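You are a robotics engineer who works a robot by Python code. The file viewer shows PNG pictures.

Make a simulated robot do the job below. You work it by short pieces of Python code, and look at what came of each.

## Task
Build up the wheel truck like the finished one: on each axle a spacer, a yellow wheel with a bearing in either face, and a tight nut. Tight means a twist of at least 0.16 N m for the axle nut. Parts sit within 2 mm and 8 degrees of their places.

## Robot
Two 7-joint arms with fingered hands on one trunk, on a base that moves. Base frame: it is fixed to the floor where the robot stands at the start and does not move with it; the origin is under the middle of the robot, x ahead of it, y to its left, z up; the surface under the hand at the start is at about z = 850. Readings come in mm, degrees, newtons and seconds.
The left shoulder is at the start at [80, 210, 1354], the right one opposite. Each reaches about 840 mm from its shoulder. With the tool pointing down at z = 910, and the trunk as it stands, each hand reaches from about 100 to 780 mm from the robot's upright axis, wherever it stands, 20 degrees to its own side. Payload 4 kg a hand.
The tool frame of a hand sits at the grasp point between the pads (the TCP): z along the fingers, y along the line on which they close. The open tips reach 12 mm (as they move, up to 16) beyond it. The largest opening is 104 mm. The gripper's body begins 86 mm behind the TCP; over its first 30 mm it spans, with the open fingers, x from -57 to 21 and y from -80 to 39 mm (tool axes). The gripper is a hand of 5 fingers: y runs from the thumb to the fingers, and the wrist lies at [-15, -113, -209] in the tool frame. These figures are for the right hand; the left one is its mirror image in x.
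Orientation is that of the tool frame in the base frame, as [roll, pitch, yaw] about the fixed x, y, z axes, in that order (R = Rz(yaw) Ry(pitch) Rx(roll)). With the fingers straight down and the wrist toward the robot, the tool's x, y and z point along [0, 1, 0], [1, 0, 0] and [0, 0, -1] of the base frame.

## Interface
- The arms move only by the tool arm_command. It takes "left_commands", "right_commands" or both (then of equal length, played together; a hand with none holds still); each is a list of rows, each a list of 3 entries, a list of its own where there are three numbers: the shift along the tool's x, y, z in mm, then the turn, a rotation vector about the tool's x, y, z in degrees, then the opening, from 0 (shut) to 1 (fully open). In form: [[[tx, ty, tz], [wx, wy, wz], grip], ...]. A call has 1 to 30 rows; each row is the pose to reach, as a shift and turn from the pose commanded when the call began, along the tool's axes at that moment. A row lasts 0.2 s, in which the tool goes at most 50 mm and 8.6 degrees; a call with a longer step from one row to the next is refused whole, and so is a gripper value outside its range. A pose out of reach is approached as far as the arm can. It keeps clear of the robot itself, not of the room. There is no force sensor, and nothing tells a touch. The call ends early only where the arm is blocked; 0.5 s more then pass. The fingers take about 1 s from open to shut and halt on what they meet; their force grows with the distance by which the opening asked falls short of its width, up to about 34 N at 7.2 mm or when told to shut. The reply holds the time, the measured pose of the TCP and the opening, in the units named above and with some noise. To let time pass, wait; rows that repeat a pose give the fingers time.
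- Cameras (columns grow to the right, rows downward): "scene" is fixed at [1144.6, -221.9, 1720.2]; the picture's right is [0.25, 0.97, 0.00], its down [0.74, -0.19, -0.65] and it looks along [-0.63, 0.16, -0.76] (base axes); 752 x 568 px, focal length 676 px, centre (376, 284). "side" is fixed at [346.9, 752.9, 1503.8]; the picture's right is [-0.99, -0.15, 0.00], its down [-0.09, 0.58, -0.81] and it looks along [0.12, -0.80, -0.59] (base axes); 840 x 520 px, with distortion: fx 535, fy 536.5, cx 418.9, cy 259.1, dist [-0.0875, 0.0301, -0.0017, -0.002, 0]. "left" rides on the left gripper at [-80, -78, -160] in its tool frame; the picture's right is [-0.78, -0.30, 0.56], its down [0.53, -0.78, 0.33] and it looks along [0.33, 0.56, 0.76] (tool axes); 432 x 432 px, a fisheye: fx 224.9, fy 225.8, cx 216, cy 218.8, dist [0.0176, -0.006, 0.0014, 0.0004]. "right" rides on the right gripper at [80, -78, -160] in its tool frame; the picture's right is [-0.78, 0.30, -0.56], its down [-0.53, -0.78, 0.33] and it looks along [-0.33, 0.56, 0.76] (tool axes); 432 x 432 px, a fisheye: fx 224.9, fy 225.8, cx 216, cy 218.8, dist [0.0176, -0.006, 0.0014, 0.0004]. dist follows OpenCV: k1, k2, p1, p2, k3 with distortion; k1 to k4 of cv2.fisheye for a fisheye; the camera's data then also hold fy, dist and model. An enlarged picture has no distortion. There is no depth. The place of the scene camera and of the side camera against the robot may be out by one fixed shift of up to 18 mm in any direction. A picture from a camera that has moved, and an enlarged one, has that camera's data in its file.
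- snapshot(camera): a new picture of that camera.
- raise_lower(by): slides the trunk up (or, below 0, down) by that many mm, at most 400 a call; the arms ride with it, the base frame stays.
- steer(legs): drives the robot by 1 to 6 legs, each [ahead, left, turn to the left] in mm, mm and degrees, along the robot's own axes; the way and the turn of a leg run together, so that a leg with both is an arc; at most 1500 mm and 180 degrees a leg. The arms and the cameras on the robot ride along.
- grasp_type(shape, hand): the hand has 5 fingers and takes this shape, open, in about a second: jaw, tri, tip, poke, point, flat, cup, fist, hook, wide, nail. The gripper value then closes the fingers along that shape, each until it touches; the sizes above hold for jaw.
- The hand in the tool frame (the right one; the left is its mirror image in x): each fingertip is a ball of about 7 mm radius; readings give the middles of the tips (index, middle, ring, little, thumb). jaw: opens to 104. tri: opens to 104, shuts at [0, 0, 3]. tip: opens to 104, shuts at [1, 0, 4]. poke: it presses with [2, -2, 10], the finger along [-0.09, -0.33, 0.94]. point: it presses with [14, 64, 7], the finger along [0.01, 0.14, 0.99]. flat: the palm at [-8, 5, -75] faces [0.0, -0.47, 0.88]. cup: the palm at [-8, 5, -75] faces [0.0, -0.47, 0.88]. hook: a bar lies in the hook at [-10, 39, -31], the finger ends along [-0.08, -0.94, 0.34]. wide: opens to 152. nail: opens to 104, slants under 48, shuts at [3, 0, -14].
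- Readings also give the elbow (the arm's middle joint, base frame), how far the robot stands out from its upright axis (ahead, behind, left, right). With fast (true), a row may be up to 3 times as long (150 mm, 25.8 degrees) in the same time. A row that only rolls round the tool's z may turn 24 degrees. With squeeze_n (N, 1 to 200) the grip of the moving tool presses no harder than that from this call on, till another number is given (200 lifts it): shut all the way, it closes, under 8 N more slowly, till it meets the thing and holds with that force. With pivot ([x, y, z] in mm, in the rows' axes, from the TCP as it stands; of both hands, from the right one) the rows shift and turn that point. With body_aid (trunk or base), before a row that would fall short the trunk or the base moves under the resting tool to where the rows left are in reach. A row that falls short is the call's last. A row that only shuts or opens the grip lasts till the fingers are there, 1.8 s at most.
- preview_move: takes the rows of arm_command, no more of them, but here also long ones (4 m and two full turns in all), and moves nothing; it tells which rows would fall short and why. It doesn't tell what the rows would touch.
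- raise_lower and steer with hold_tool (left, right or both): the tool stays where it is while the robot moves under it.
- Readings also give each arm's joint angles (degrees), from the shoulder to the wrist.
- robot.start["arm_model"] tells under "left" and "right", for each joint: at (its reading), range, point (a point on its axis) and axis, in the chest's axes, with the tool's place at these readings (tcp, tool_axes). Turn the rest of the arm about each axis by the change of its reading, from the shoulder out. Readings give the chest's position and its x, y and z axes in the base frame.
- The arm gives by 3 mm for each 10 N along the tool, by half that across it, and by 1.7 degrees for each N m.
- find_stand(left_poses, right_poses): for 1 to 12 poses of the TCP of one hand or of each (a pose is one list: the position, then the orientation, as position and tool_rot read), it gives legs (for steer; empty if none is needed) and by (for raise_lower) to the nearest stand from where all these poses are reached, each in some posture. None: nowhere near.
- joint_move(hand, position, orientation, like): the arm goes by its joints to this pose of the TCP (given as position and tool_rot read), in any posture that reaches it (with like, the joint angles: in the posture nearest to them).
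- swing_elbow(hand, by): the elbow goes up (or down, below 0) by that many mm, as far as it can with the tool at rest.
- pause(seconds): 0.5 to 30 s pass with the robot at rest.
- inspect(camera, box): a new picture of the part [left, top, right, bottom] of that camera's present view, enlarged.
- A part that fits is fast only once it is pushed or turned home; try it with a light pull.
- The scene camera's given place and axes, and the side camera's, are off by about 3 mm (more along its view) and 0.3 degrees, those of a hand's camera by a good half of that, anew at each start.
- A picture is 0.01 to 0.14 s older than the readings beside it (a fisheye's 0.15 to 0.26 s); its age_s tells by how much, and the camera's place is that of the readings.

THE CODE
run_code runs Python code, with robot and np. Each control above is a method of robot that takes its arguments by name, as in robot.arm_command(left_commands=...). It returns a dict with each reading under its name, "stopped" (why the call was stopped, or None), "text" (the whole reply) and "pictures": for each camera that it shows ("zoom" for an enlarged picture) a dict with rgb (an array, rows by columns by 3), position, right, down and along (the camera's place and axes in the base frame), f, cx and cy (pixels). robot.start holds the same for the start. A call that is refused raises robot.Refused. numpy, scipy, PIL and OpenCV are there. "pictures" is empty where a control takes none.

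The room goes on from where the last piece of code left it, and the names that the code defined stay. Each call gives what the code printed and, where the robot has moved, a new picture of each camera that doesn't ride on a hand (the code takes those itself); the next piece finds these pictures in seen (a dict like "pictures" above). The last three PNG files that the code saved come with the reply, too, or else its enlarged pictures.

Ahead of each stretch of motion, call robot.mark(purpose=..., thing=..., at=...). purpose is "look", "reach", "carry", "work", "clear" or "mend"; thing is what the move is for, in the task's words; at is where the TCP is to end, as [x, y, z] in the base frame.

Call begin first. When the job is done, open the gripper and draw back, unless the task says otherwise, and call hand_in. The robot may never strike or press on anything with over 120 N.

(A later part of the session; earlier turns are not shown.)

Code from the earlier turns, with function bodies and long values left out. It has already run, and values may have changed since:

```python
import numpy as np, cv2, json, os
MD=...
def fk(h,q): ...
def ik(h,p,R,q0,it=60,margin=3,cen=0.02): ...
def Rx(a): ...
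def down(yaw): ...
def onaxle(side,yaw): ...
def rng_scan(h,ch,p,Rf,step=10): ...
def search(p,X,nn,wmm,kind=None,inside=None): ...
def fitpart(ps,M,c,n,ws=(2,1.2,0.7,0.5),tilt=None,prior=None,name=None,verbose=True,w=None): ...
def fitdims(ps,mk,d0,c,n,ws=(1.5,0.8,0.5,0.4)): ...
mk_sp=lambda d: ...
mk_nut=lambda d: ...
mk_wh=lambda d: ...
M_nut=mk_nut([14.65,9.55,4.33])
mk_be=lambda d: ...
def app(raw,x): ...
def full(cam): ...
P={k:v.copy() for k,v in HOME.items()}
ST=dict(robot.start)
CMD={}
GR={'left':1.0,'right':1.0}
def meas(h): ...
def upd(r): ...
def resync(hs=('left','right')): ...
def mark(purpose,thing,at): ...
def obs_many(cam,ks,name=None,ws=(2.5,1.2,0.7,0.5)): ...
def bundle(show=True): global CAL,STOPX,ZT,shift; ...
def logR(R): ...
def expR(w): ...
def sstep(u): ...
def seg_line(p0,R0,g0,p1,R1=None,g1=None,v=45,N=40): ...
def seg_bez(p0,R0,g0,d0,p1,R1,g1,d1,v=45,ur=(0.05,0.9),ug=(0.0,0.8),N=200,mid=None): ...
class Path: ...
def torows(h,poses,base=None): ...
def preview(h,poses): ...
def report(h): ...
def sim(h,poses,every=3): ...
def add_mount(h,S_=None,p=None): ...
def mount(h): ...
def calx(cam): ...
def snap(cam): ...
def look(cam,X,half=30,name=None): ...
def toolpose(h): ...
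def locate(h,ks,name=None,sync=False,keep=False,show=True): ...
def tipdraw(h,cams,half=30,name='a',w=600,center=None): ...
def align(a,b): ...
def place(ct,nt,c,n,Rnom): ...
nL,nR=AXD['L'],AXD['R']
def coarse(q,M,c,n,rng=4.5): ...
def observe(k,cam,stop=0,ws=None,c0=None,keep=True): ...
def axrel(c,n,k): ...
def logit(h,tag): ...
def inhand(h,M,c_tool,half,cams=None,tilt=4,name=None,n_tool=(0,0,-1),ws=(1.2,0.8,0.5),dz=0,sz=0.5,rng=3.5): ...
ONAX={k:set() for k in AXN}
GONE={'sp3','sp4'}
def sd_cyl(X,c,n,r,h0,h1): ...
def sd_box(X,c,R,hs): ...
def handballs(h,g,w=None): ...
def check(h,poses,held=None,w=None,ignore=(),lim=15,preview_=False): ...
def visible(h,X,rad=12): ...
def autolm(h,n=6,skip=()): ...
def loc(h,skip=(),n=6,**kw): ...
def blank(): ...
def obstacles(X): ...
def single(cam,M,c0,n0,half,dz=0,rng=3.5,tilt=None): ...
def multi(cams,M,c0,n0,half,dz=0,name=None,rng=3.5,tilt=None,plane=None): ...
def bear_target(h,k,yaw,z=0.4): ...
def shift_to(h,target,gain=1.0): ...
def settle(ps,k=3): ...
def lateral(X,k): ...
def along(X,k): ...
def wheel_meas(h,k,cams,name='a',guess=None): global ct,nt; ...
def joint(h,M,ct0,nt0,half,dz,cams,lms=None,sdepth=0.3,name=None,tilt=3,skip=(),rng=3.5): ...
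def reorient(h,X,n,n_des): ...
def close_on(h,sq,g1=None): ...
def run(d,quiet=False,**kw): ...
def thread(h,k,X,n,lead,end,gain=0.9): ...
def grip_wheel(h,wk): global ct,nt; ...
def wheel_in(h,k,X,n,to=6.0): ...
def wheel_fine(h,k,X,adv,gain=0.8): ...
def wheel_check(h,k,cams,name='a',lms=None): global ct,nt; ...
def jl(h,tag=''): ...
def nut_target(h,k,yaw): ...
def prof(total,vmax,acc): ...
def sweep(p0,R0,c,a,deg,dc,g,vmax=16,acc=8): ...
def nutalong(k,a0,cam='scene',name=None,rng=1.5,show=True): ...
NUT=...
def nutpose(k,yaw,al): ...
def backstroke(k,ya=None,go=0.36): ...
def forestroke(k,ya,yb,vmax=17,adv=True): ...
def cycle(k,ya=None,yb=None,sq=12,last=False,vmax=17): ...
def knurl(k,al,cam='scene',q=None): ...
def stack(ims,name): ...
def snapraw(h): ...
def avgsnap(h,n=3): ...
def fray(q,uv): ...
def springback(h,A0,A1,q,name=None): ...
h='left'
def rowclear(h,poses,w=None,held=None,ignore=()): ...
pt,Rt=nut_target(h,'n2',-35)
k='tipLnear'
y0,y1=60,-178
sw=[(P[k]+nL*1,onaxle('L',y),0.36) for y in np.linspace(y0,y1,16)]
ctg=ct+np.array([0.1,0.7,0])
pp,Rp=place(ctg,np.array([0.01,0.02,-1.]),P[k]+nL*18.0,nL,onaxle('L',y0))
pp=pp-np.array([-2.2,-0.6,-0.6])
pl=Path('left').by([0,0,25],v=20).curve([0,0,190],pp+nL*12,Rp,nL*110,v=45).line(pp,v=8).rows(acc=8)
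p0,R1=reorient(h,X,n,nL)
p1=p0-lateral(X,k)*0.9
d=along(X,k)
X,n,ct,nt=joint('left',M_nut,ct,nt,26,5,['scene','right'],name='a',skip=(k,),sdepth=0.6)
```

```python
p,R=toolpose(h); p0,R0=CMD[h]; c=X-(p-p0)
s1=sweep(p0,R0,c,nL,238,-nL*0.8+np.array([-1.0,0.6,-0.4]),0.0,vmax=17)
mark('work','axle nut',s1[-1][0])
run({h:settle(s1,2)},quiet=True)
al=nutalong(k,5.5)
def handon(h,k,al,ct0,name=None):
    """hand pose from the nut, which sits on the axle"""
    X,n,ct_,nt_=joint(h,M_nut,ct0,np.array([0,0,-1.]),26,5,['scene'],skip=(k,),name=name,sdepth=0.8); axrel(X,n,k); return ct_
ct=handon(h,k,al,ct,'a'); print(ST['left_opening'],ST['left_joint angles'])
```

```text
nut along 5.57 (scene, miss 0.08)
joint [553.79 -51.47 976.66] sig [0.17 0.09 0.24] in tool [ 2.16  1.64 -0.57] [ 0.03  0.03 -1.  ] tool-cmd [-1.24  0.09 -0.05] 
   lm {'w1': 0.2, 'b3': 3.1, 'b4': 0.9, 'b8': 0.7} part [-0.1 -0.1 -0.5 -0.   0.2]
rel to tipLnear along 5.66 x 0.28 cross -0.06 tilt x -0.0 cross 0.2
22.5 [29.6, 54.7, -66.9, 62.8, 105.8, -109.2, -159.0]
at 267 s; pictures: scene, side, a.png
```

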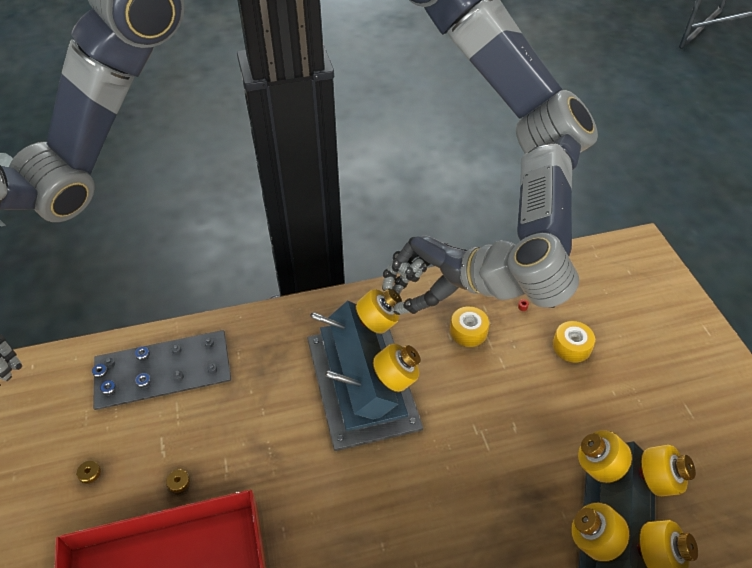

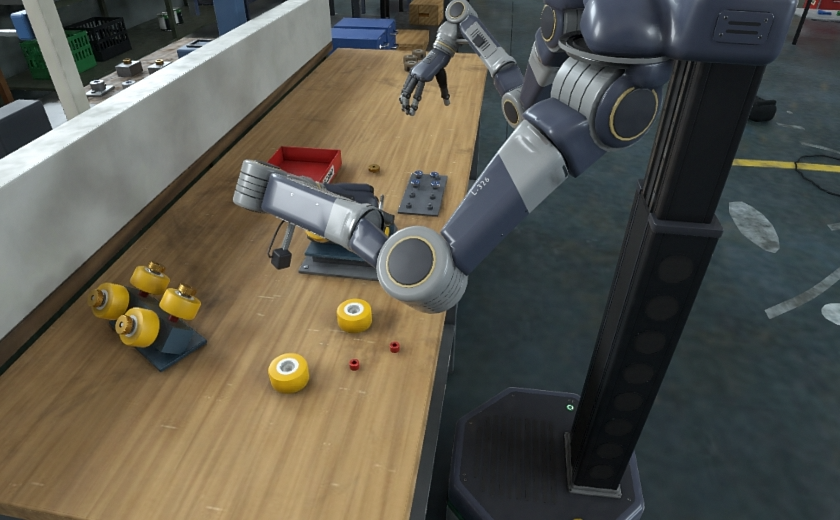

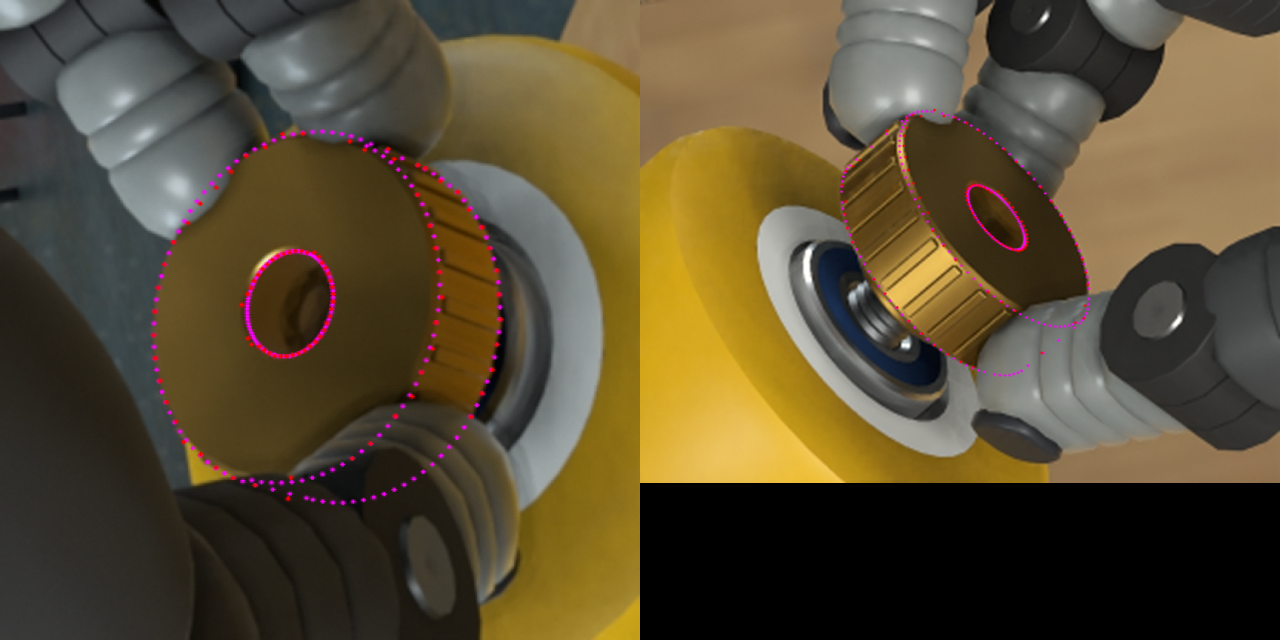

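```python
NUT[k]=dict(h='left',y0=60,y1=-178,o0=np.array([-2.05,0.7,-1.5]),o1=np.array([-1.2,-0.3,-0.6]),ct=np.array([0.8,0.8,-1.1]),yaw=-178,al=5.57)
PITCH=1.23
for i in range(5): cycle(k,last=i==4)
al=nutalong(k,NUT[k]['al']); print(NUT[k]['al'],ST['left_opening'],ST['left_fingertips'])
ct=handon(h,k,al,NUT[k]['ct'],'a')
```

```text
nut along 1.48 (scene, miss 0.02)
1.5041666666666673 23.7 [[-7.6, 16.8, 2.8], [9.1, 18.5, 2.8], [25.2, -5.8, -64.7], [36.8, -6.4, -71.3], [-0.3, -17.5, 1.4]]
joint [553.79 -54.5  974.02] sig [0.15 0.09 0.22] in tool [ 0.93  1.68 -1.36] [ 0.01  0.   -1.  ] tool-cmd [-0.04 -0.51 -0.55] 
   lm {'w1': 0.1, 'b3': 1.9, 'b4': 0.9} part [ 0.1  0.1  0.2  0.  -0.2]
rel to tipLnear along 1.66 x 0.28 cross -0.33 tilt x -0.3 cross 0.1
at 315 s; pictures: scene, side, a.png
```

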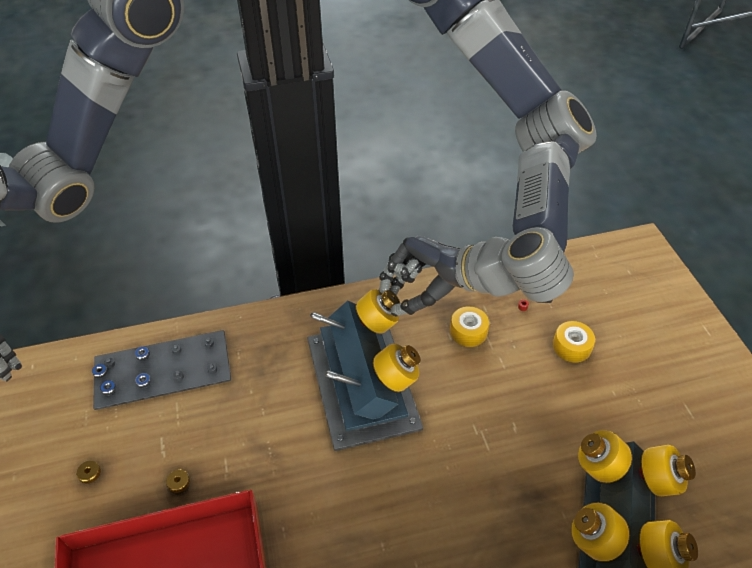

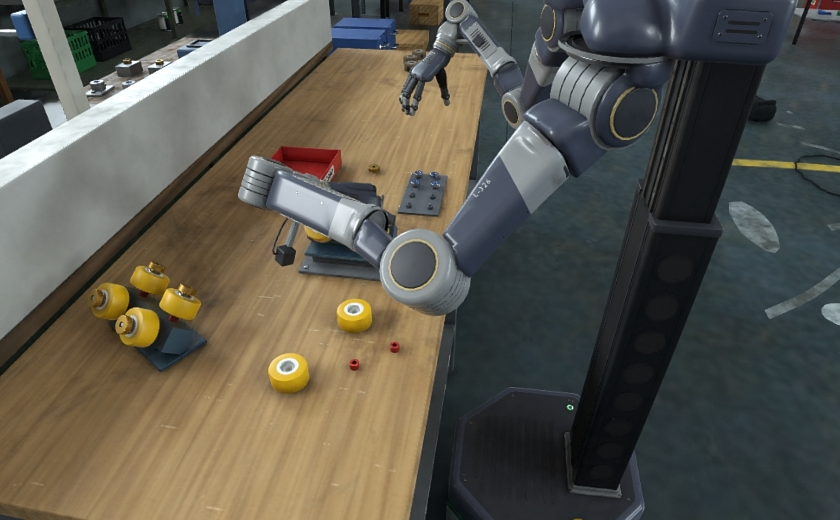

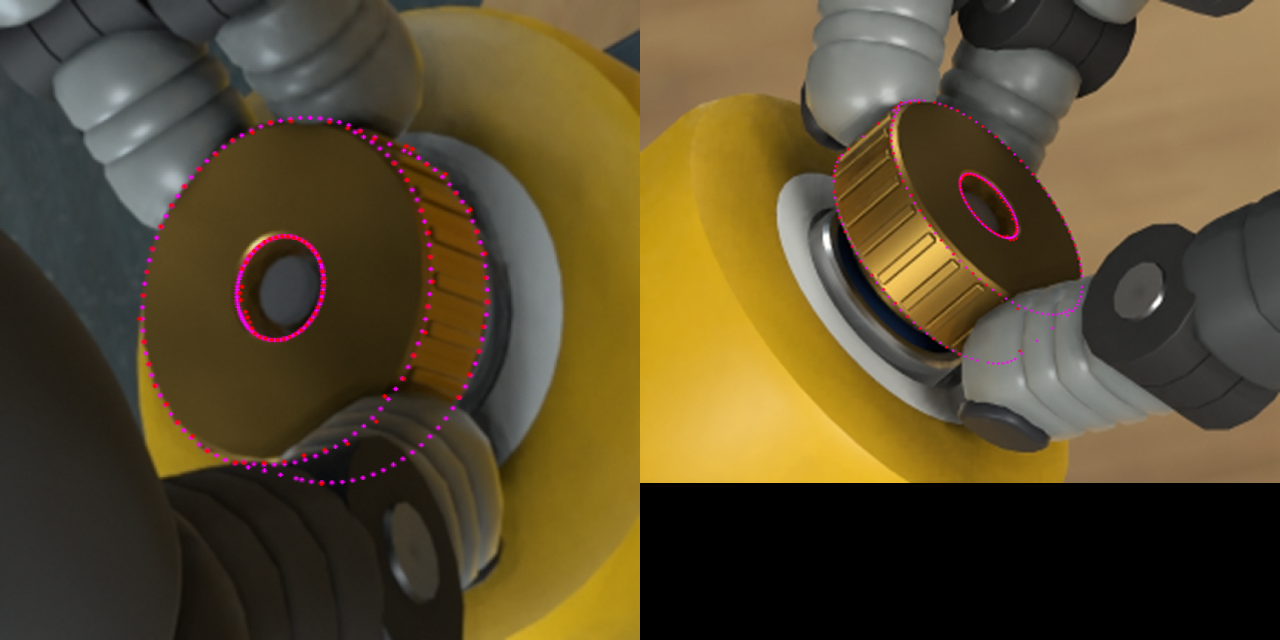

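```python
NUT[k]['al']=1.45; NUT[k]['ct']=np.array([-1.8,1.0,-1.3])
cycle(k,ya=-95,yb=-150,sq=28,last=True,vmax=10)
def tips(h): return [ST[h+'_fingertips'][i] for i in(0,1,4)]
K=[knurl(k,1.35)]; print(nutalong(k,1.35),ST['left_opening'],tips(h))
tipdraw(h,['left','scene'],half=30,name='a')
```

```text
nut along 1.40 (scene, miss 0.13)
1.3975823260175335 18.3 [[-9.6, 19.9, 4.3], [9.6, 12.6, 3.3], [-1.4, -15.9, 2.5]]
at 320 s; pictures: scene, side, a.png
```

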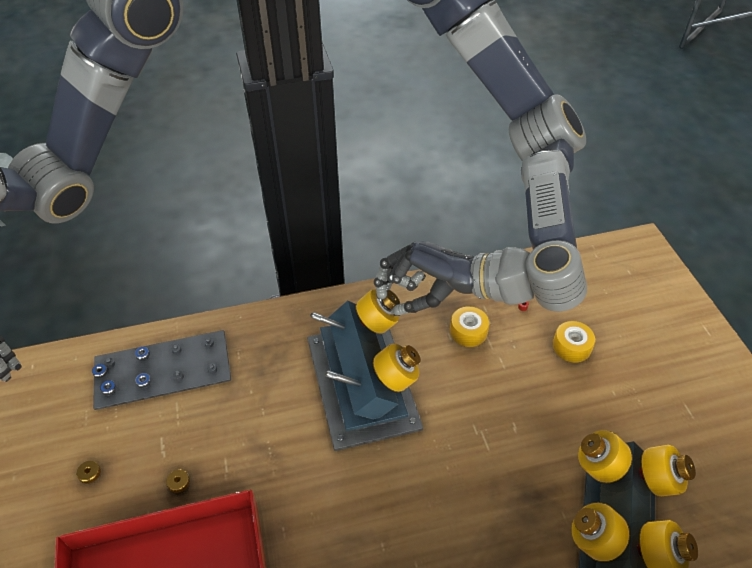

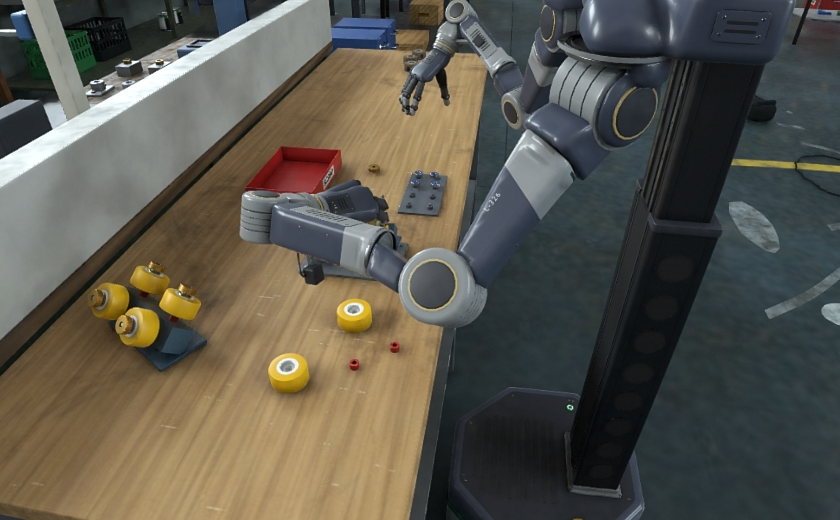

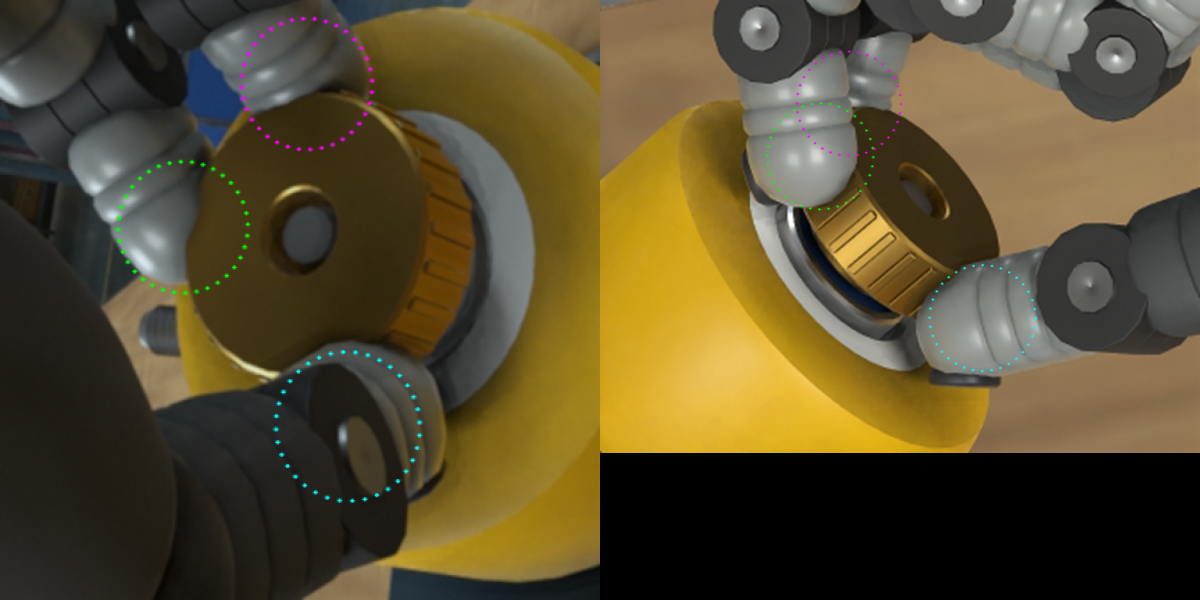

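```python
f=forestroke(k,-150,-170,vmax=7,adv=False); mark('work','axle nut',f[-1][0]); run({h:settle(f,3)},quiet=True); NUT[k]['yaw']=-170
K.append(knurl(k,1.35)); print(nutalong(k,1.35),ST['left_opening'],tips(h)); stack(K,'b')
tipdraw(h,['left','scene'],half=30,name='a')
A0=avgsnap(h); qA=full(h)
```

```text
nut along 1.40 (scene, miss 0.12)
1.395363967746156 4.5 [[-1.4, 11.0, 3.6], [8.8, 10.3, 4.4], [9.1, 7.0, -3.3]]
at 322 s; pictures: scene, side, b.png, a.png
```

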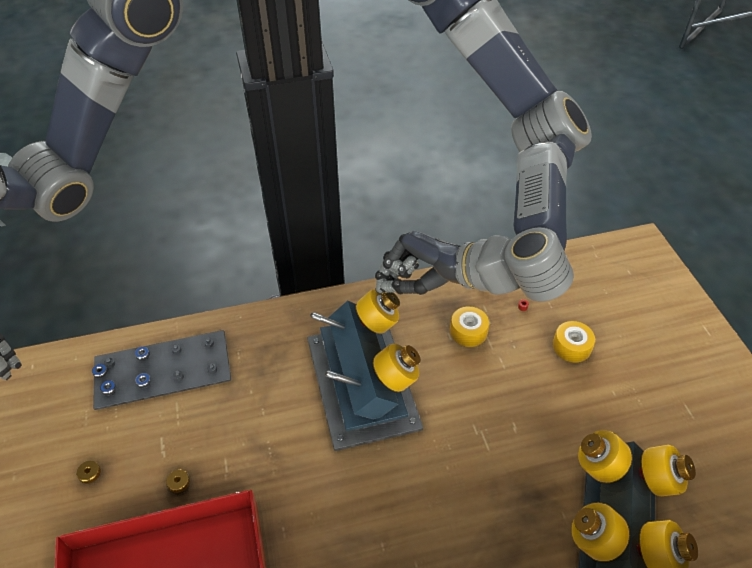

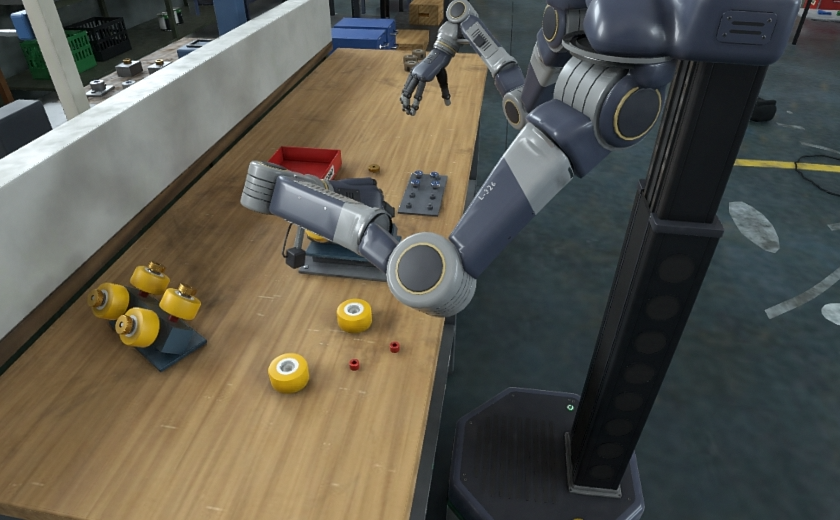

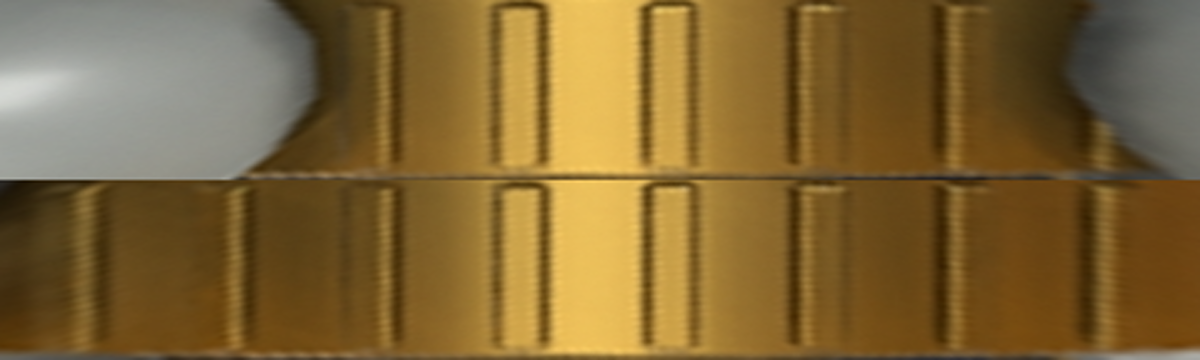

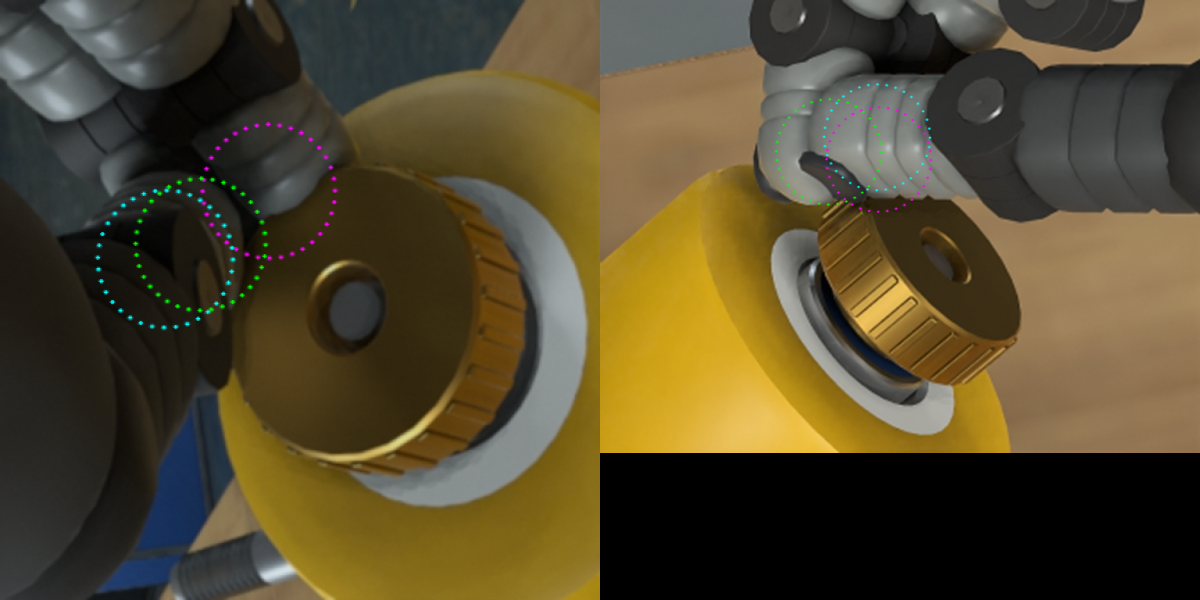

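```python
X,n,ct,nt=joint(h,M_nut,np.array([-7,-4,-1.]),np.array([0,0,-1.]),26,5,['scene'],skip=(k,),name='a',sdepth=3,rng=5); axrel(X,n,k)
p0,R0=CMD[h]; mark('clear','axle nut',p0)
run({h:[(p0,R0,0.42)]*4},quiet=True)
A1=avgsnap(h); x=springback(h,A0,A1,qA)
K.append(knurl(k,1.35)); stack(K,'b'); print(tips(h))
def kshift(a,b):
    ga=a[15:60].astype(float).mean((0,2)); gb=b[15:60].astype(float).mean((0,2)); from scipy.ndimage import gaussian_filter1d as gf
    ga=ga-gf(ga,6); gb=gb-gf(gb,6); xs=np.arange(170,400); ss=np.arange(-30,30,0.1)
    c=[np.dot(ga[xs],np.interp(xs+s,np.arange(len(gb)),gb)) for s in ss]; return ss[np.argmax(c)]*0.25
print(kshift(K[0],K[1]),kshift(K[0],K[2]))
```

```text
joint [553.61 -54.56 973.97] sig [0.15 0.09 0.24] in tool [-6.88 -6.53 -0.04] [ 0.01  0.01 -1.  ] tool-cmd [-7.75 -3.7   5.25] 
   lm {'w1': 0.1, 'b4': 0.7, 'n4': 0.8} part [ 0.   0.  -0.  -0.  -0.1]
rel to tipLnear along 1.57 x 0.10 cross -0.34 tilt x 0.0 cross 0.3
springback shift(tool) [-8.59 -9.04  3.48] turn(tool) [ 0.72 -0.49 -0.48] -> twist -0.28 Nm n 394 far 303 med res 0.81
[[-8.6, 28.5, 3.4], [9.0, 28.9, 3.5], [0.7, -29.5, 2.7]]
0.25000000000011013 1.0658141036401503e-13
at 324 s; pictures: scene, side, a.png, b.png
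```

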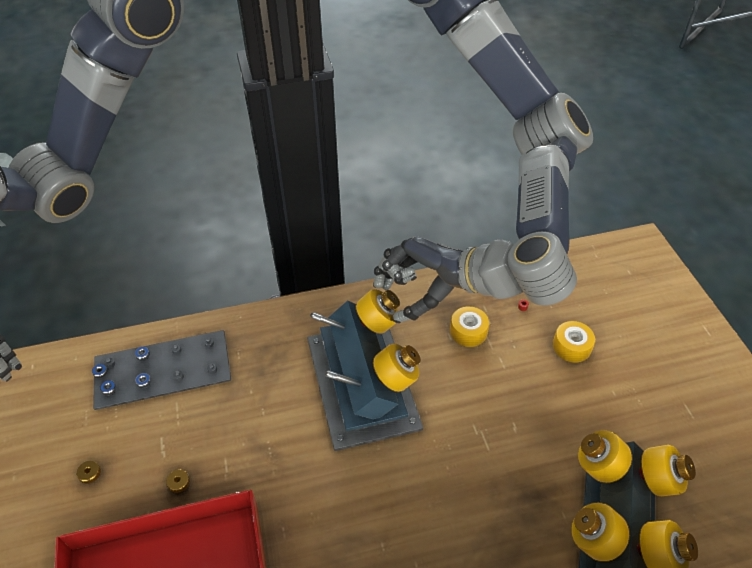

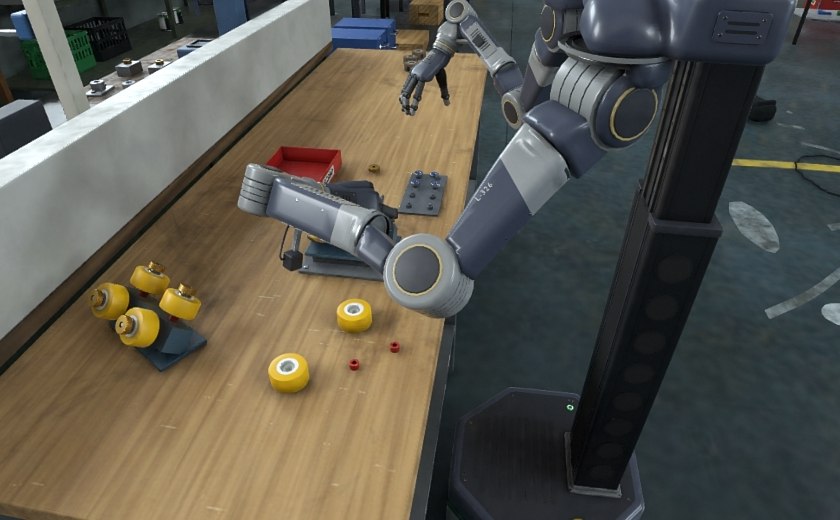

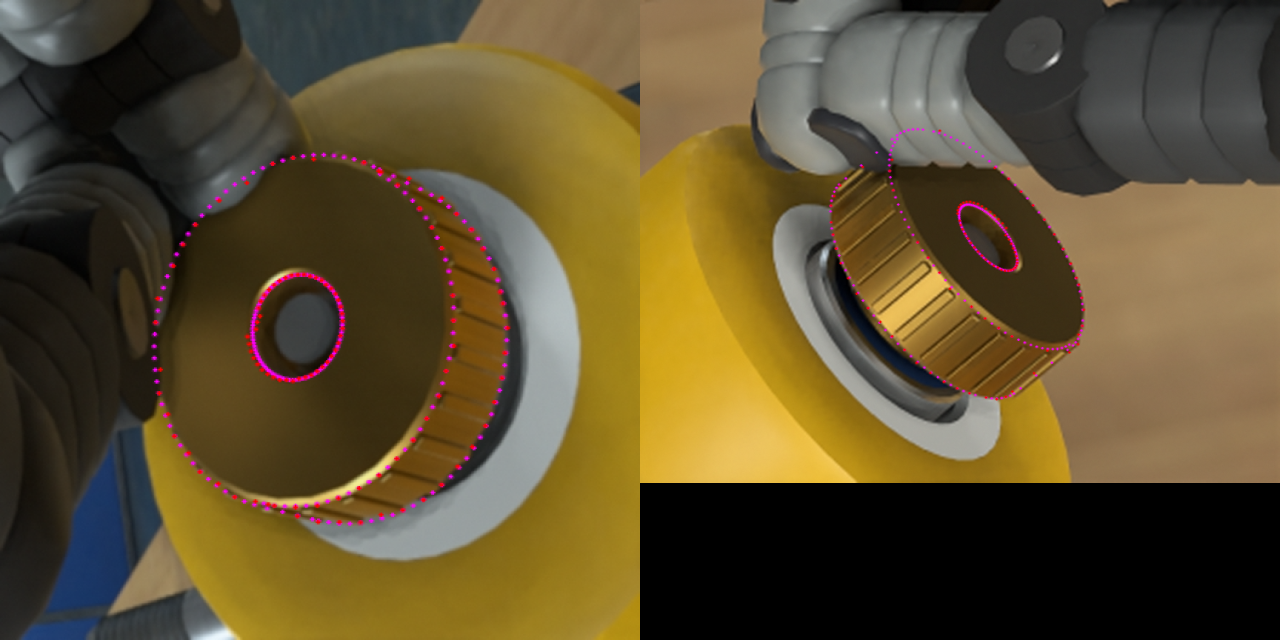

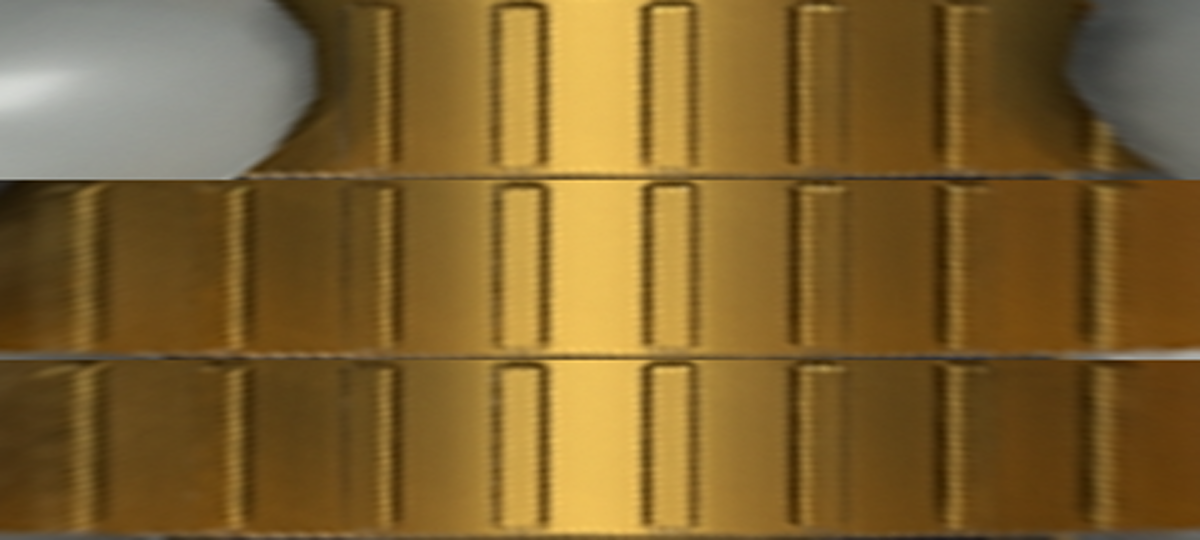

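```python
ONAX['tipLnear'].add('nut')
print(robot.start['left_position'],robot.start['left_tool_rot'],ST['chest position'],ST['right_joint angles'])
print(MD['right']['rng'].tolist())
print({k:v.round(1).tolist() for k,v in P.items() if k not in GONE})
```

```text
[378.8, 254.5, 1115.9] [-180.0, 0.0, 89.9] [132.6, -111.1, 1284.3] [69.5, 43.8, -19.3, 76.4, 56.1, -113.6, -74.3]
[[-107.0, 107.0], [-66.0, 124.0], [-147.0, 147.0], [2.0, 147.0], [-164.0, 164.0], [-115.0, 115.0], [-172.0, 172.0]]
{'tipRfar': [653.4, -172.8, 972.6], 'tipRnear': [553.5, -172.7, 972.6], 'tipLfar': [653.5, -55.5, 972.6], 'tipLnear': [553.5, -55.4, 972.6], 'w1': [556.0, 71.1, 882.0], 'w3': [624.2, 217.2, 882.0], 'sp1': [473.9, 125.6, 862.0], 'sp2': [530.6, 174.6, 862.0], 'n3': [696.2, -391.2, 863.9], 'n4': [652.8, -507.5, 863.9], 'b3': [528.5, -428.9, 871.1], 'b4': [528.5, -478.9, 871.1], 'b7': [478.8, -428.6, 871.1], 'b8': [489.2, -493.5, 863.2]}
at 324 s; pictures: none, as the robot has not moved
```

```python
ch0=np.array([132.6,-111.1,1284.3])
for dx,dy,dz in((0,0,0),(0,50,0),(0,80,0),(0,110,0),(0,50,-40),(0,80,-40)):
    ch=ch0+[dx,dy,dz]; o={}
    for kk,z in(('sp1',864),('sp2',864),('w1',870),('w3',870),('b4',871),('b8',845),('n3',864),('n4',864)):
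        o[kk]=rng_scan('right',ch,np.r_[P[kk][:2],z],down,step=10)
    o['w3 up']=rng_scan('right',ch,np.r_[P['w3'][:2],960],down,step=10)
    for kk in('tipRnear','tipRfar'): o[kk]=rng_scan('right',ch,P[kk],lambda y:onaxle('R',y),step=10)
    print(dx,dy,dz,o)
print(ST['trunk travel left (down, up)'])
```

```text
0 0 0 {'sp1': [-50, 150], 'sp2': [-10, 110], 'w1': [-60, 140], 'w3': None, 'b4': [-220, 180], 'b8': [-240, 180], 'n3': [-130, 100], 'n4': [-150, 90], 'w3 up': [20, 70], 'tipRnear': [-210, 190], 'tipRfar': [-180, 160]}
0 50 0 {'sp1': [-80, 180], 'sp2': [-40, 130], 'w1': [-80, 160], 'w3': [0, 80], 'b4': [-220, 170], 'b8': [-230, 170], 'n3': [-130, 90], 'n4': [-150, 70], 'w3 up': [-10, 90], 'tipRnear': [-200, 180], 'tipRfar': [-170, 150]}
0 80 0 {'sp1': [-110, 200], 'sp2': [-50, 140], 'w1': [-100, 170], 'w3': [-10, 90], 'b4': [-220, 160], 'b8': [-230, 150], 'n3': [-130, 80], 'n4': [-140, 60], 'w3 up': [-20, 100], 'tipRnear': [-60, 180], 'tipRfar': [-170, 130]}
0 110 0 {'sp1': [-120, 230], 'sp2': [-70, 150], 'w1': [-130, 210], 'w3': [-20, 100], 'b4': [-220, 150], 'b8': [-230, 140], 'n3': [-130, 70], 'n4': [-130, 50], 'w3 up': [-40, 110], 'tipRnear': [-60, 170], 'tipRfar': [-160, 120]}
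0 50 -40 {'sp1': [-90, 190], 'sp2': [-40, 140], 'w1': [-90, 170], 'w3': [0, 90], 'b4': [0, 170], 'b8': [0, 170], 'n3': [-140, 100], 'n4': [-150, 80], 'w3 up': [-10, 100], 'tipRnear': [0, 0], 'tipRfar': [-170, 160]}
0 80 -40 {'sp1': [-120, 230], 'sp2': [-60, 150], 'w1': [-120, 190], 'w3': [-20, 100], 'b4': [-10, 160], 'b8': [0, 160], 'n3': [-140, 90], 'n4': [-150, 70], 'w3 up': [-30, 110], 'tipRnear': [0, 0], 'tipRfar': [-60, 140]}
[-659.0, 181.0]
at 324 s; pictures: none, as the robot has not moved
```

```python
h='left'
pk=np.array([300,450,980.]); Rk=down(10)
pl=Path(h).by(nL*22,v=18).curve(nL*170,pk,Rk,[40,-90,110],g=0.6,v=45,ur=(0.0,0.95)).rows(acc=9)
check(h,pl,lim=40); rowclear(h,pl); print(preview(h,pl))
for r in pl[::3]: print(r[0].round(0))
```

```text
left 29 rows; ik err 492.1 joint use 0.98 end q [  33.  121. -144.  144.   69.  -93. -169.] elbow [ 411.  245. 1454.] | near (mm,row,ball): {'tipLnear': (14.6, 0, 1), 'tipLnear_wheel': (6.6, 0, 1), 'tipLnear_nut': (3.5, 0, 1), 'tipLfar_wheel': (33.0, 0, 0)}
tipLnear_nut 4 | tipLnear_nut 16 | tipLnear_nut 34 | tipLnear_nut 53 | tipLnear_nut 75 | tipLnear_nut 95 | tipLnear_nut 113 | tipLnear_nut 131 | tipLnear_nut 148 | tipLnear_nut 165 | tipLnear_nut 182 | sp1 188 | sp2 193 | table 195 | table 194 | table 194 | table 193 | table 191 | table 189 | table 186 | table 182 | table 178 | table 173 | table 167 | table 161 | table 154 | table 147 | table 140 | table 136
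left hand would fall short: row 7, 8, 9, 10, 11, 12, 13, 14, 15, 16, 17, 18, 19, 20, 21, 22, 23, 24, 25, 26, 27, 28, 29 (row 7: joint 6, 7 at its end (1 is at the shoulder); short by 24.0 mm and 8.0 degrees; another posture of the arm reaches the last pose; with body_aid the robot looks for a place from which the rows are in reach)
left fingertips at the last pose, as now bent (base frame): [[330.0, 448.0, 972.0], [327.0, 465.0, 972.0], [288.0, 475.0, 1032.0], [285.0, 485.0, 1038.0], [270.0, 446.0, 973.0]]
[556. -49. 981.]
[ 551.   -5. 1019.]
[ 529.   58. 1049.]
[ 500.  117. 1065.]
[ 468.  174. 1071.]
[ 435.  229. 1071.]
[ 400.  285. 1063.]
[ 363.  343. 1048.]
[ 326.  403. 1020.]
[302. 445. 986.]
at 324 s; pictures: scene, side
```

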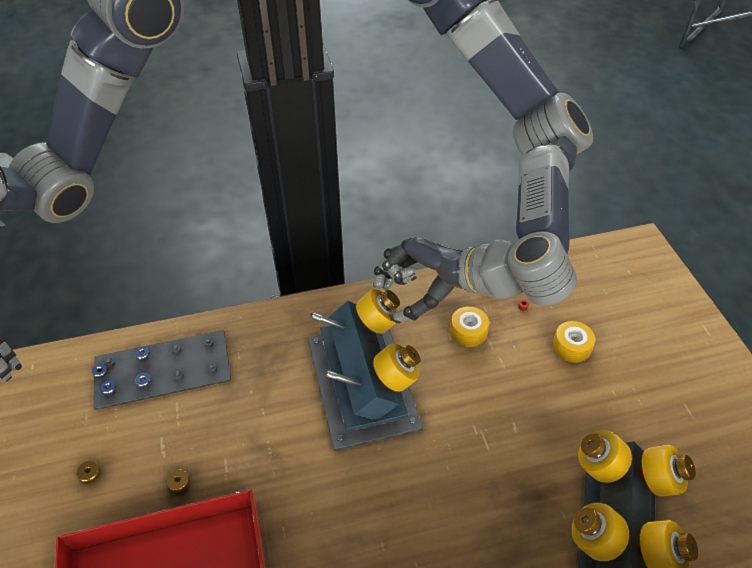

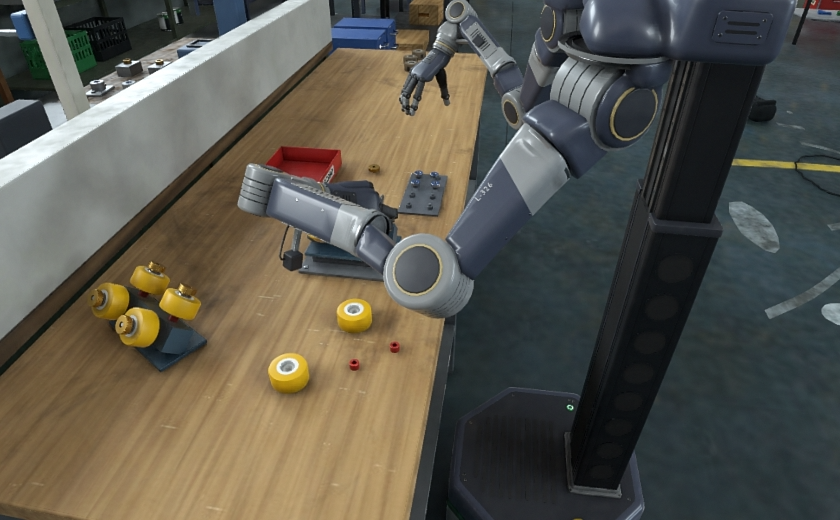

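```python
def curveR(pa,d0,p,d1,Rf,g=None,v=45):
    seg=seg_bez(*pa.end,np.array(d0,float),np.array(p,float),pa.end[1],pa.end[2] if g is None else g,np.array(d1,float),v=v)
    pa.pts+=[(s[0],Rf((i+1)/len(seg)),s[2],s[3]) for i,s in enumerate(seg)]; return pa
best=None
for yawe in(-20,0,20):
  for pk in([300,450,980.],[330,440,1000.]):
    pa=Path(h).by(nL*22,v=18)
    Rf=lambda u: Rx(-45*(1-sstep(np.clip((u-0.2)/0.8,0,1))))@down(-170+(170+yawe)*(0.5*u+0.5*(1-(1-u)**2)))
    pl=curveR(pa,nL*150,pk,[70,-110,70],Rf,g=0.6).rows(acc=9)
    print(yawe,pk); check(h,pl,lim=3); print(preview(h,pl)[:260].split('\n')[0])
```

```text
-20 [300, 450, 980.0]
left 26 rows; ik err 66.5 joint use 0.97 end q [ 104.   33.  -21.   86.   53. -112.  -81.] elbow [ 167.  242. 1024.] | near (mm,row,ball): {}
left hand would fall short: row 19, 20, 21, 22, 23, 24, 25, 26 (row 19: joint 1, 6 at its end (1 is at the shoulder); short by 9.0 mm and 2.0 degrees; another posture of the arm reaches the last pose; with body_aid the robot looks for a place from which the ro
-20 [330, 440, 1000.0]
left 26 rows; ik err 42.9 joint use 0.97 end q [ 104.   37.  -27.   88.   59. -112.  -72.] elbow [ 162.  256. 1033.] | near (mm,row,ball): {}
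left hand would fall short: row 21, 22, 23, 24, 25, 26 (row 21: joint 1, 6 at its end (1 is at the shoulder); short by 19.0 mm and 4.0 degrees; another posture of the arm reaches the last pose; with body_aid the robot looks for a place from which the rows are 
0 [300, 450, 980.0]
left 28 rows; ik err 53.9 joint use 0.97 end q [ 104.   28.  -14.   95.   48. -112.  -68.] elbow [ 175.  218. 1011.] | near (mm,row,ball): {}
left hand would fall short: row 21, 22, 23, 24, 25, 26, 27, 28 (row 21: joint 1, 6 at its end (1 is at the shoulder); short by 28.0 mm and 7.0 degrees; another posture of the arm reaches the last pose; with body_aid the robot looks for a place from which the r
0 [330, 440, 1000.0]
left 28 rows; ik err 31.4 joint use 0.97 end q [ 104.   30.  -20.   98.   52. -112.  -59.] elbow [ 171.  228. 1016.] | near (mm,row,ball): {}
left hand would fall short: row 23, 24 (row 23: joint 1, 6 at its end (1 is at the shoulder); short by 11.0 mm and 3.0 degrees; another posture of the arm reaches the last pose; with body_aid the robot looks for a place from which the rows are in reach)
20 [300, 450, 980.0]
left 31 rows; ik err 43.0 joint use 0.97 end q [  86.   22.   10.  103.   34. -111.  -59.] elbow [ 220.  194. 1000.] | near (mm,row,ball): {}
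left hand would fall short: row 12, 13, 14, 15, 16 (row 12: joint 1, 6 at its end (1 is at the shoulder); short by 17.0 mm and 5.0 degrees; another posture of the arm reaches the last pose; with body_aid the robot looks for a place from which the rows are in r
20 [330, 440, 1000.0]
left 31 rows; ik err 18.8 joint use 0.97 end q [  86.   23.    3.  107.   35. -111.  -50.] elbow [ 219.  198. 1001.] | near (mm,row,ball): {}
left hand would fall short: row 15, 16 (row 15: joint 1, 6 at its end (1 is at the shoulder); short by 42.0 mm and 330.0 degrees; another posture of the arm reaches the last pose; with body_aid the robot looks for a place from which the rows are in reach)
at 324 s; pictures: scene, side
```

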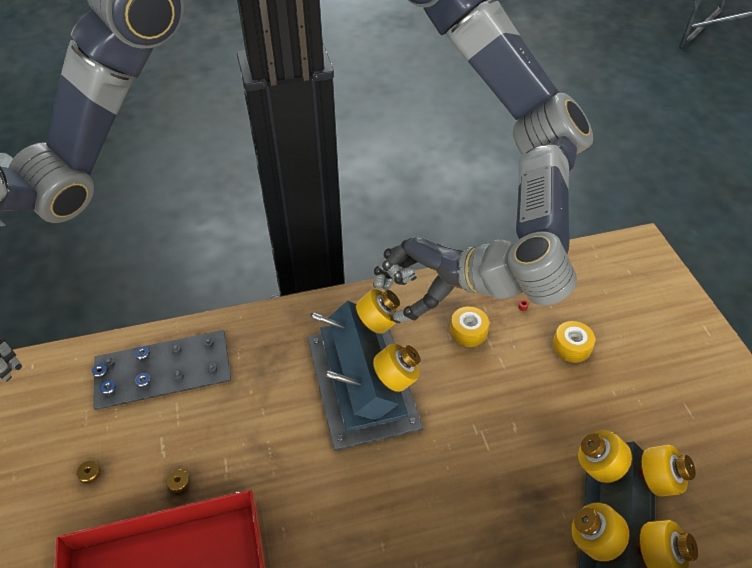

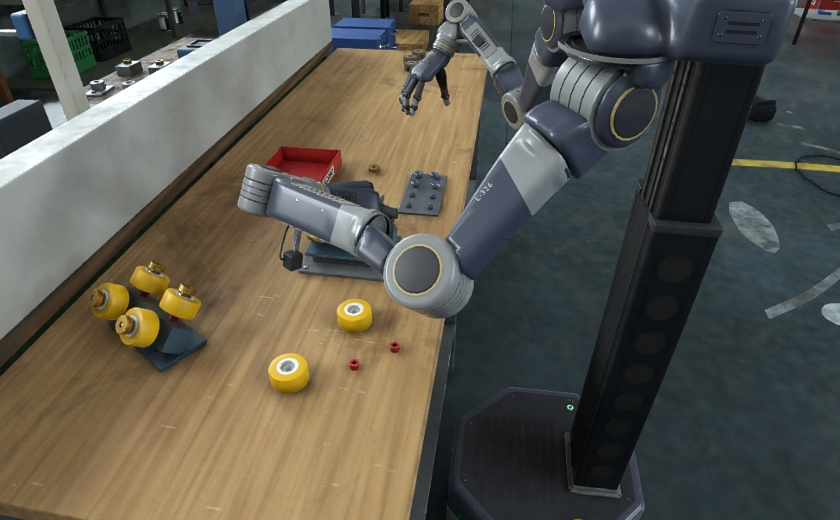

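```python
ch=np.array(ST['chest position']); qn=np.array(ST['left_joint angles']); print(qn,MD['left']['at'])
p0,R0=CMD[h]; q1,e,_=ik(h,p0+nL*45-ch,R0,qn); 
for qp in([70,30,0,85,30,-70,-30],[75,25,0,80,20,-60,-20],[80,20,-10,75,30,-60,-30],[70,25,10,70,20,-70,-30]):
    x,R,Ps,_=fk(h,np.array(qp,float)); print(qp,(x+ch).round(0),R[:,2].round(2),'wrist',(Ps[5]+ch).round(0),'elbow',(Ps[3]+ch).round(0))
```

```text
[  30.7   52.7  -65.8   64.6  106.3 -106.7 -150.8] [  19.42   14.35   -1.83  134.64   11.83 -112.74   -9.35]
[70, 30, 0, 85, 30, -70, -30] [496. 551. 994.] [ 0.26  0.13 -0.96] wrist [ 345.  470. 1160.] elbow [ 256.  223. 1015.]
[75, 25, 0, 80, 20, -60, -20] [423. 589. 922.] [ 0.18  0.13 -0.98] wrist [ 312.  478. 1102.] elbow [ 238.  203. 1004.]
[80, 20, -10, 75, 30, -60, -30] [447. 524. 848.] [ 0.16 -0.02 -0.99] wrist [ 323.  461. 1041.] elbow [221. 182. 996.]
[70, 25, 10, 70, 20, -70, -30] [406. 536. 838.] [ 0.08 -0.15 -0.98] wrist [ 304.  492. 1049.] elbow [ 251.  200. 1005.]
at 324 s; pictures: none, as the robot has not moved
```

```python
qp=np.array([78,22,0,85,20,-60,-20.])
xa,Ra,_,_=fk(h,q1); dp=(p0+nL*45)-(xa+ch); pa=Path(h).by(nL*25,v=18)
for u in np.linspace(0,1,120)[1:]:
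    s=u**1.15; x,R,_,_=fk(h,q1+(qp-q1)*s); pa.pts.append((x+ch+dp*(1-u)-nL*20*max(0,1-u*8)+np.array([0,0,45])*np.sin(np.pi*u),R,0.42+0.18*u,45))
pl=pa.rows(acc=9)
check(h,pl,lim=60); rowclear(h,pl); t=preview(h,pl); print(t)
for r in pl[::2]: print(r[0].round(0))
```

```text
left 35 rows; ik err 0.1 joint use 0.92 end q [ 69.  22.  12.  85.  18. -61. -24.] elbow [ 248.  187. 1000.] | near (mm,row,ball): {'block': (53.6, 0, 1), 'tipLnear': (14.6, 0, 1), 'tipLnear_wheel': (6.7, 0, 1), 'tipLnear_nut': (3.5, 0, 1), 'tipLfar': (52.9, 0, 7), 'tipLfar_wheel': (33.0, 0, 0), 'tipLfar_nut': (42.2, 0, 7)}
tipLnear_nut 4 | tipLnear_nut 15 | tipLnear_nut 22 | tipLnear_nut 32 | tipLnear_nut 47 | tipLnear_nut 58 | tipLnear_nut 71 | tipLfar_nut 83 | tipLfar_nut 93 | tipLfar_nut 107 | model 121 | model 121 | model 123 | model 116 | model 114 | model 119 | w3 126 | w3 130 | w3 132 | w3 135 | table 140 | table 135 | table 130 | table 124 | table 118 | table 111 | table 105 | table 99 | table 94 | table 92 | table 92 | table 92 | table 94 | table 97 | table 99
left hand would fall short: row 15 (row 15: joint 4 at its end (1 is at the shoulder); short by 52.0 mm and 276.0 degrees; another posture of the arm reaches the last pose; with body_aid the robot looks for a place from which the rows are in reach)
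left fingertips at the last pose, as now bent (base frame): [[416.0, 609.0, 930.0], [402.0, 618.0, 929.0], [359.0, 586.0, 977.0], [348.0, 590.0, 982.0], [380.0, 563.0, 917.0]]
[556. -49. 982.]
[565. -28. 999.]
[ 588.    0. 1013.]
[ 614.   31. 1018.]
[ 637.   65. 1022.]
[ 655.  104. 1024.]
[ 668.  148. 1025.]
[ 674.  194. 1024.]
[ 674.  242. 1021.]
[ 666.  292. 1016.]
[ 651.  343. 1009.]
[628. 393. 999.]
[597. 441. 988.]
[558. 486. 975.]
[510. 527. 961.]
[455. 561. 947.]
[413. 580. 936.]
[394. 588. 931.]
at 324 s; pictures: scene, side
```

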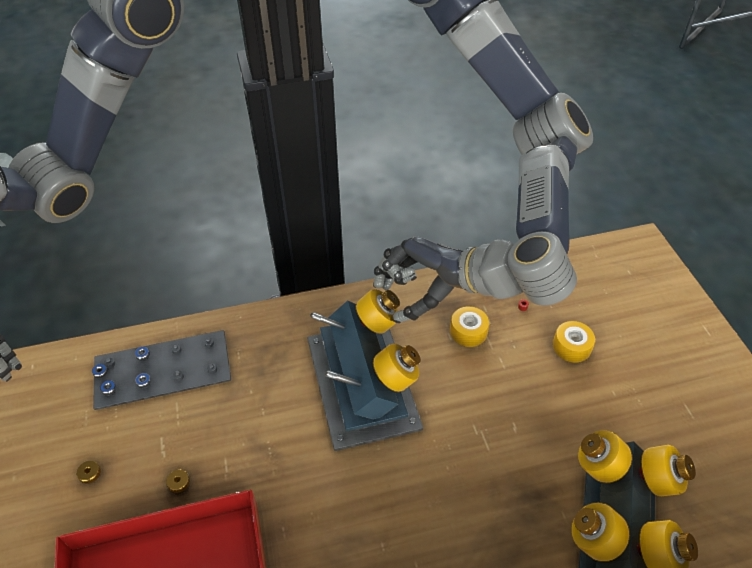

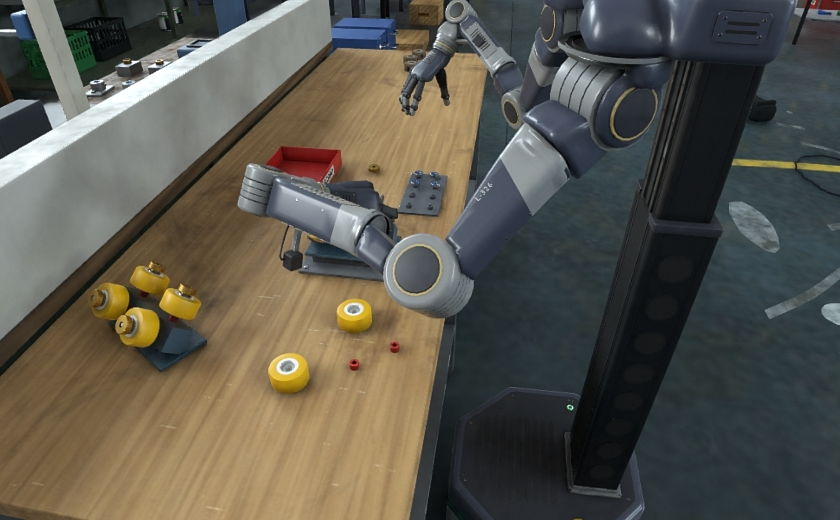

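```python
pa=Path(h).by(nL*25,v=18)
for u in np.linspace(0,1,120)[1:]:
    s=u**1.15; x,R,_,_=fk(h,q1+(qp-q1)*s); pa.pts.append((x+ch+dp*(1-u)-nL*20*max(0,1-u*8)+np.array([-75,-10,35])*np.sin(np.pi*u),R,0.42+0.18*u,45))
pl=pa.rows(acc=9); check(h,pl,lim=3); print(preview(h,pl[:24])[:200])
q=np.array(ST['left_joint angles']); em=0
for p_,R_,_ in pl: q,e,_=ik(h,p_-ch,R_,q); em=max(em,e)
if em<1:
    mark('clear','axle nut',pl[-1][0]); run({h:pl},quiet=True)
    mark('reach','spacer',P['sp1']); r=upd(robot.steer(legs=[[0,65,0]])); resync(); print(r['robot x, y, heading'],r['chest position'],r['left_position'],r['right_position'])
    r=upd(robot.grasp_type(shape='nail',hand='right')); GR['right']=1.0; print(r['right_fingertips'],r['right_opening'])
```

```text
left 35 rows; ik err 0.1 joint use 0.92 end q [ 66.  23.  16.  85.  17. -61. -25.] elbow [ 255.  185. 1001.] | near (mm,row,ball): {}
every row is in reach
left fingertips at the last pose, as now bent (base frame): [[588.0, 398.0, 985.0], [590.0, 415.0, 987.0], [543.0, 430.0, 1040.0], [543.0, 440.0, 1047.0], [532.0, 416.0, 974.0]]
[127.3, -46.9, 0.4] [130.6, -43.7, 1283.7] [390.4, 655.2, 927.3] [520.8, -532.4, 1001.1]
[[1.4, 57.5, 2.9], [-8.7, -3.6, -42.4], [-24.8, -7.2, -51.2], [-37.1, -9.3, -56.1], [-0.8, -59.1, 1.9]] 103.0
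at 335 s; pictures: scene, side
```

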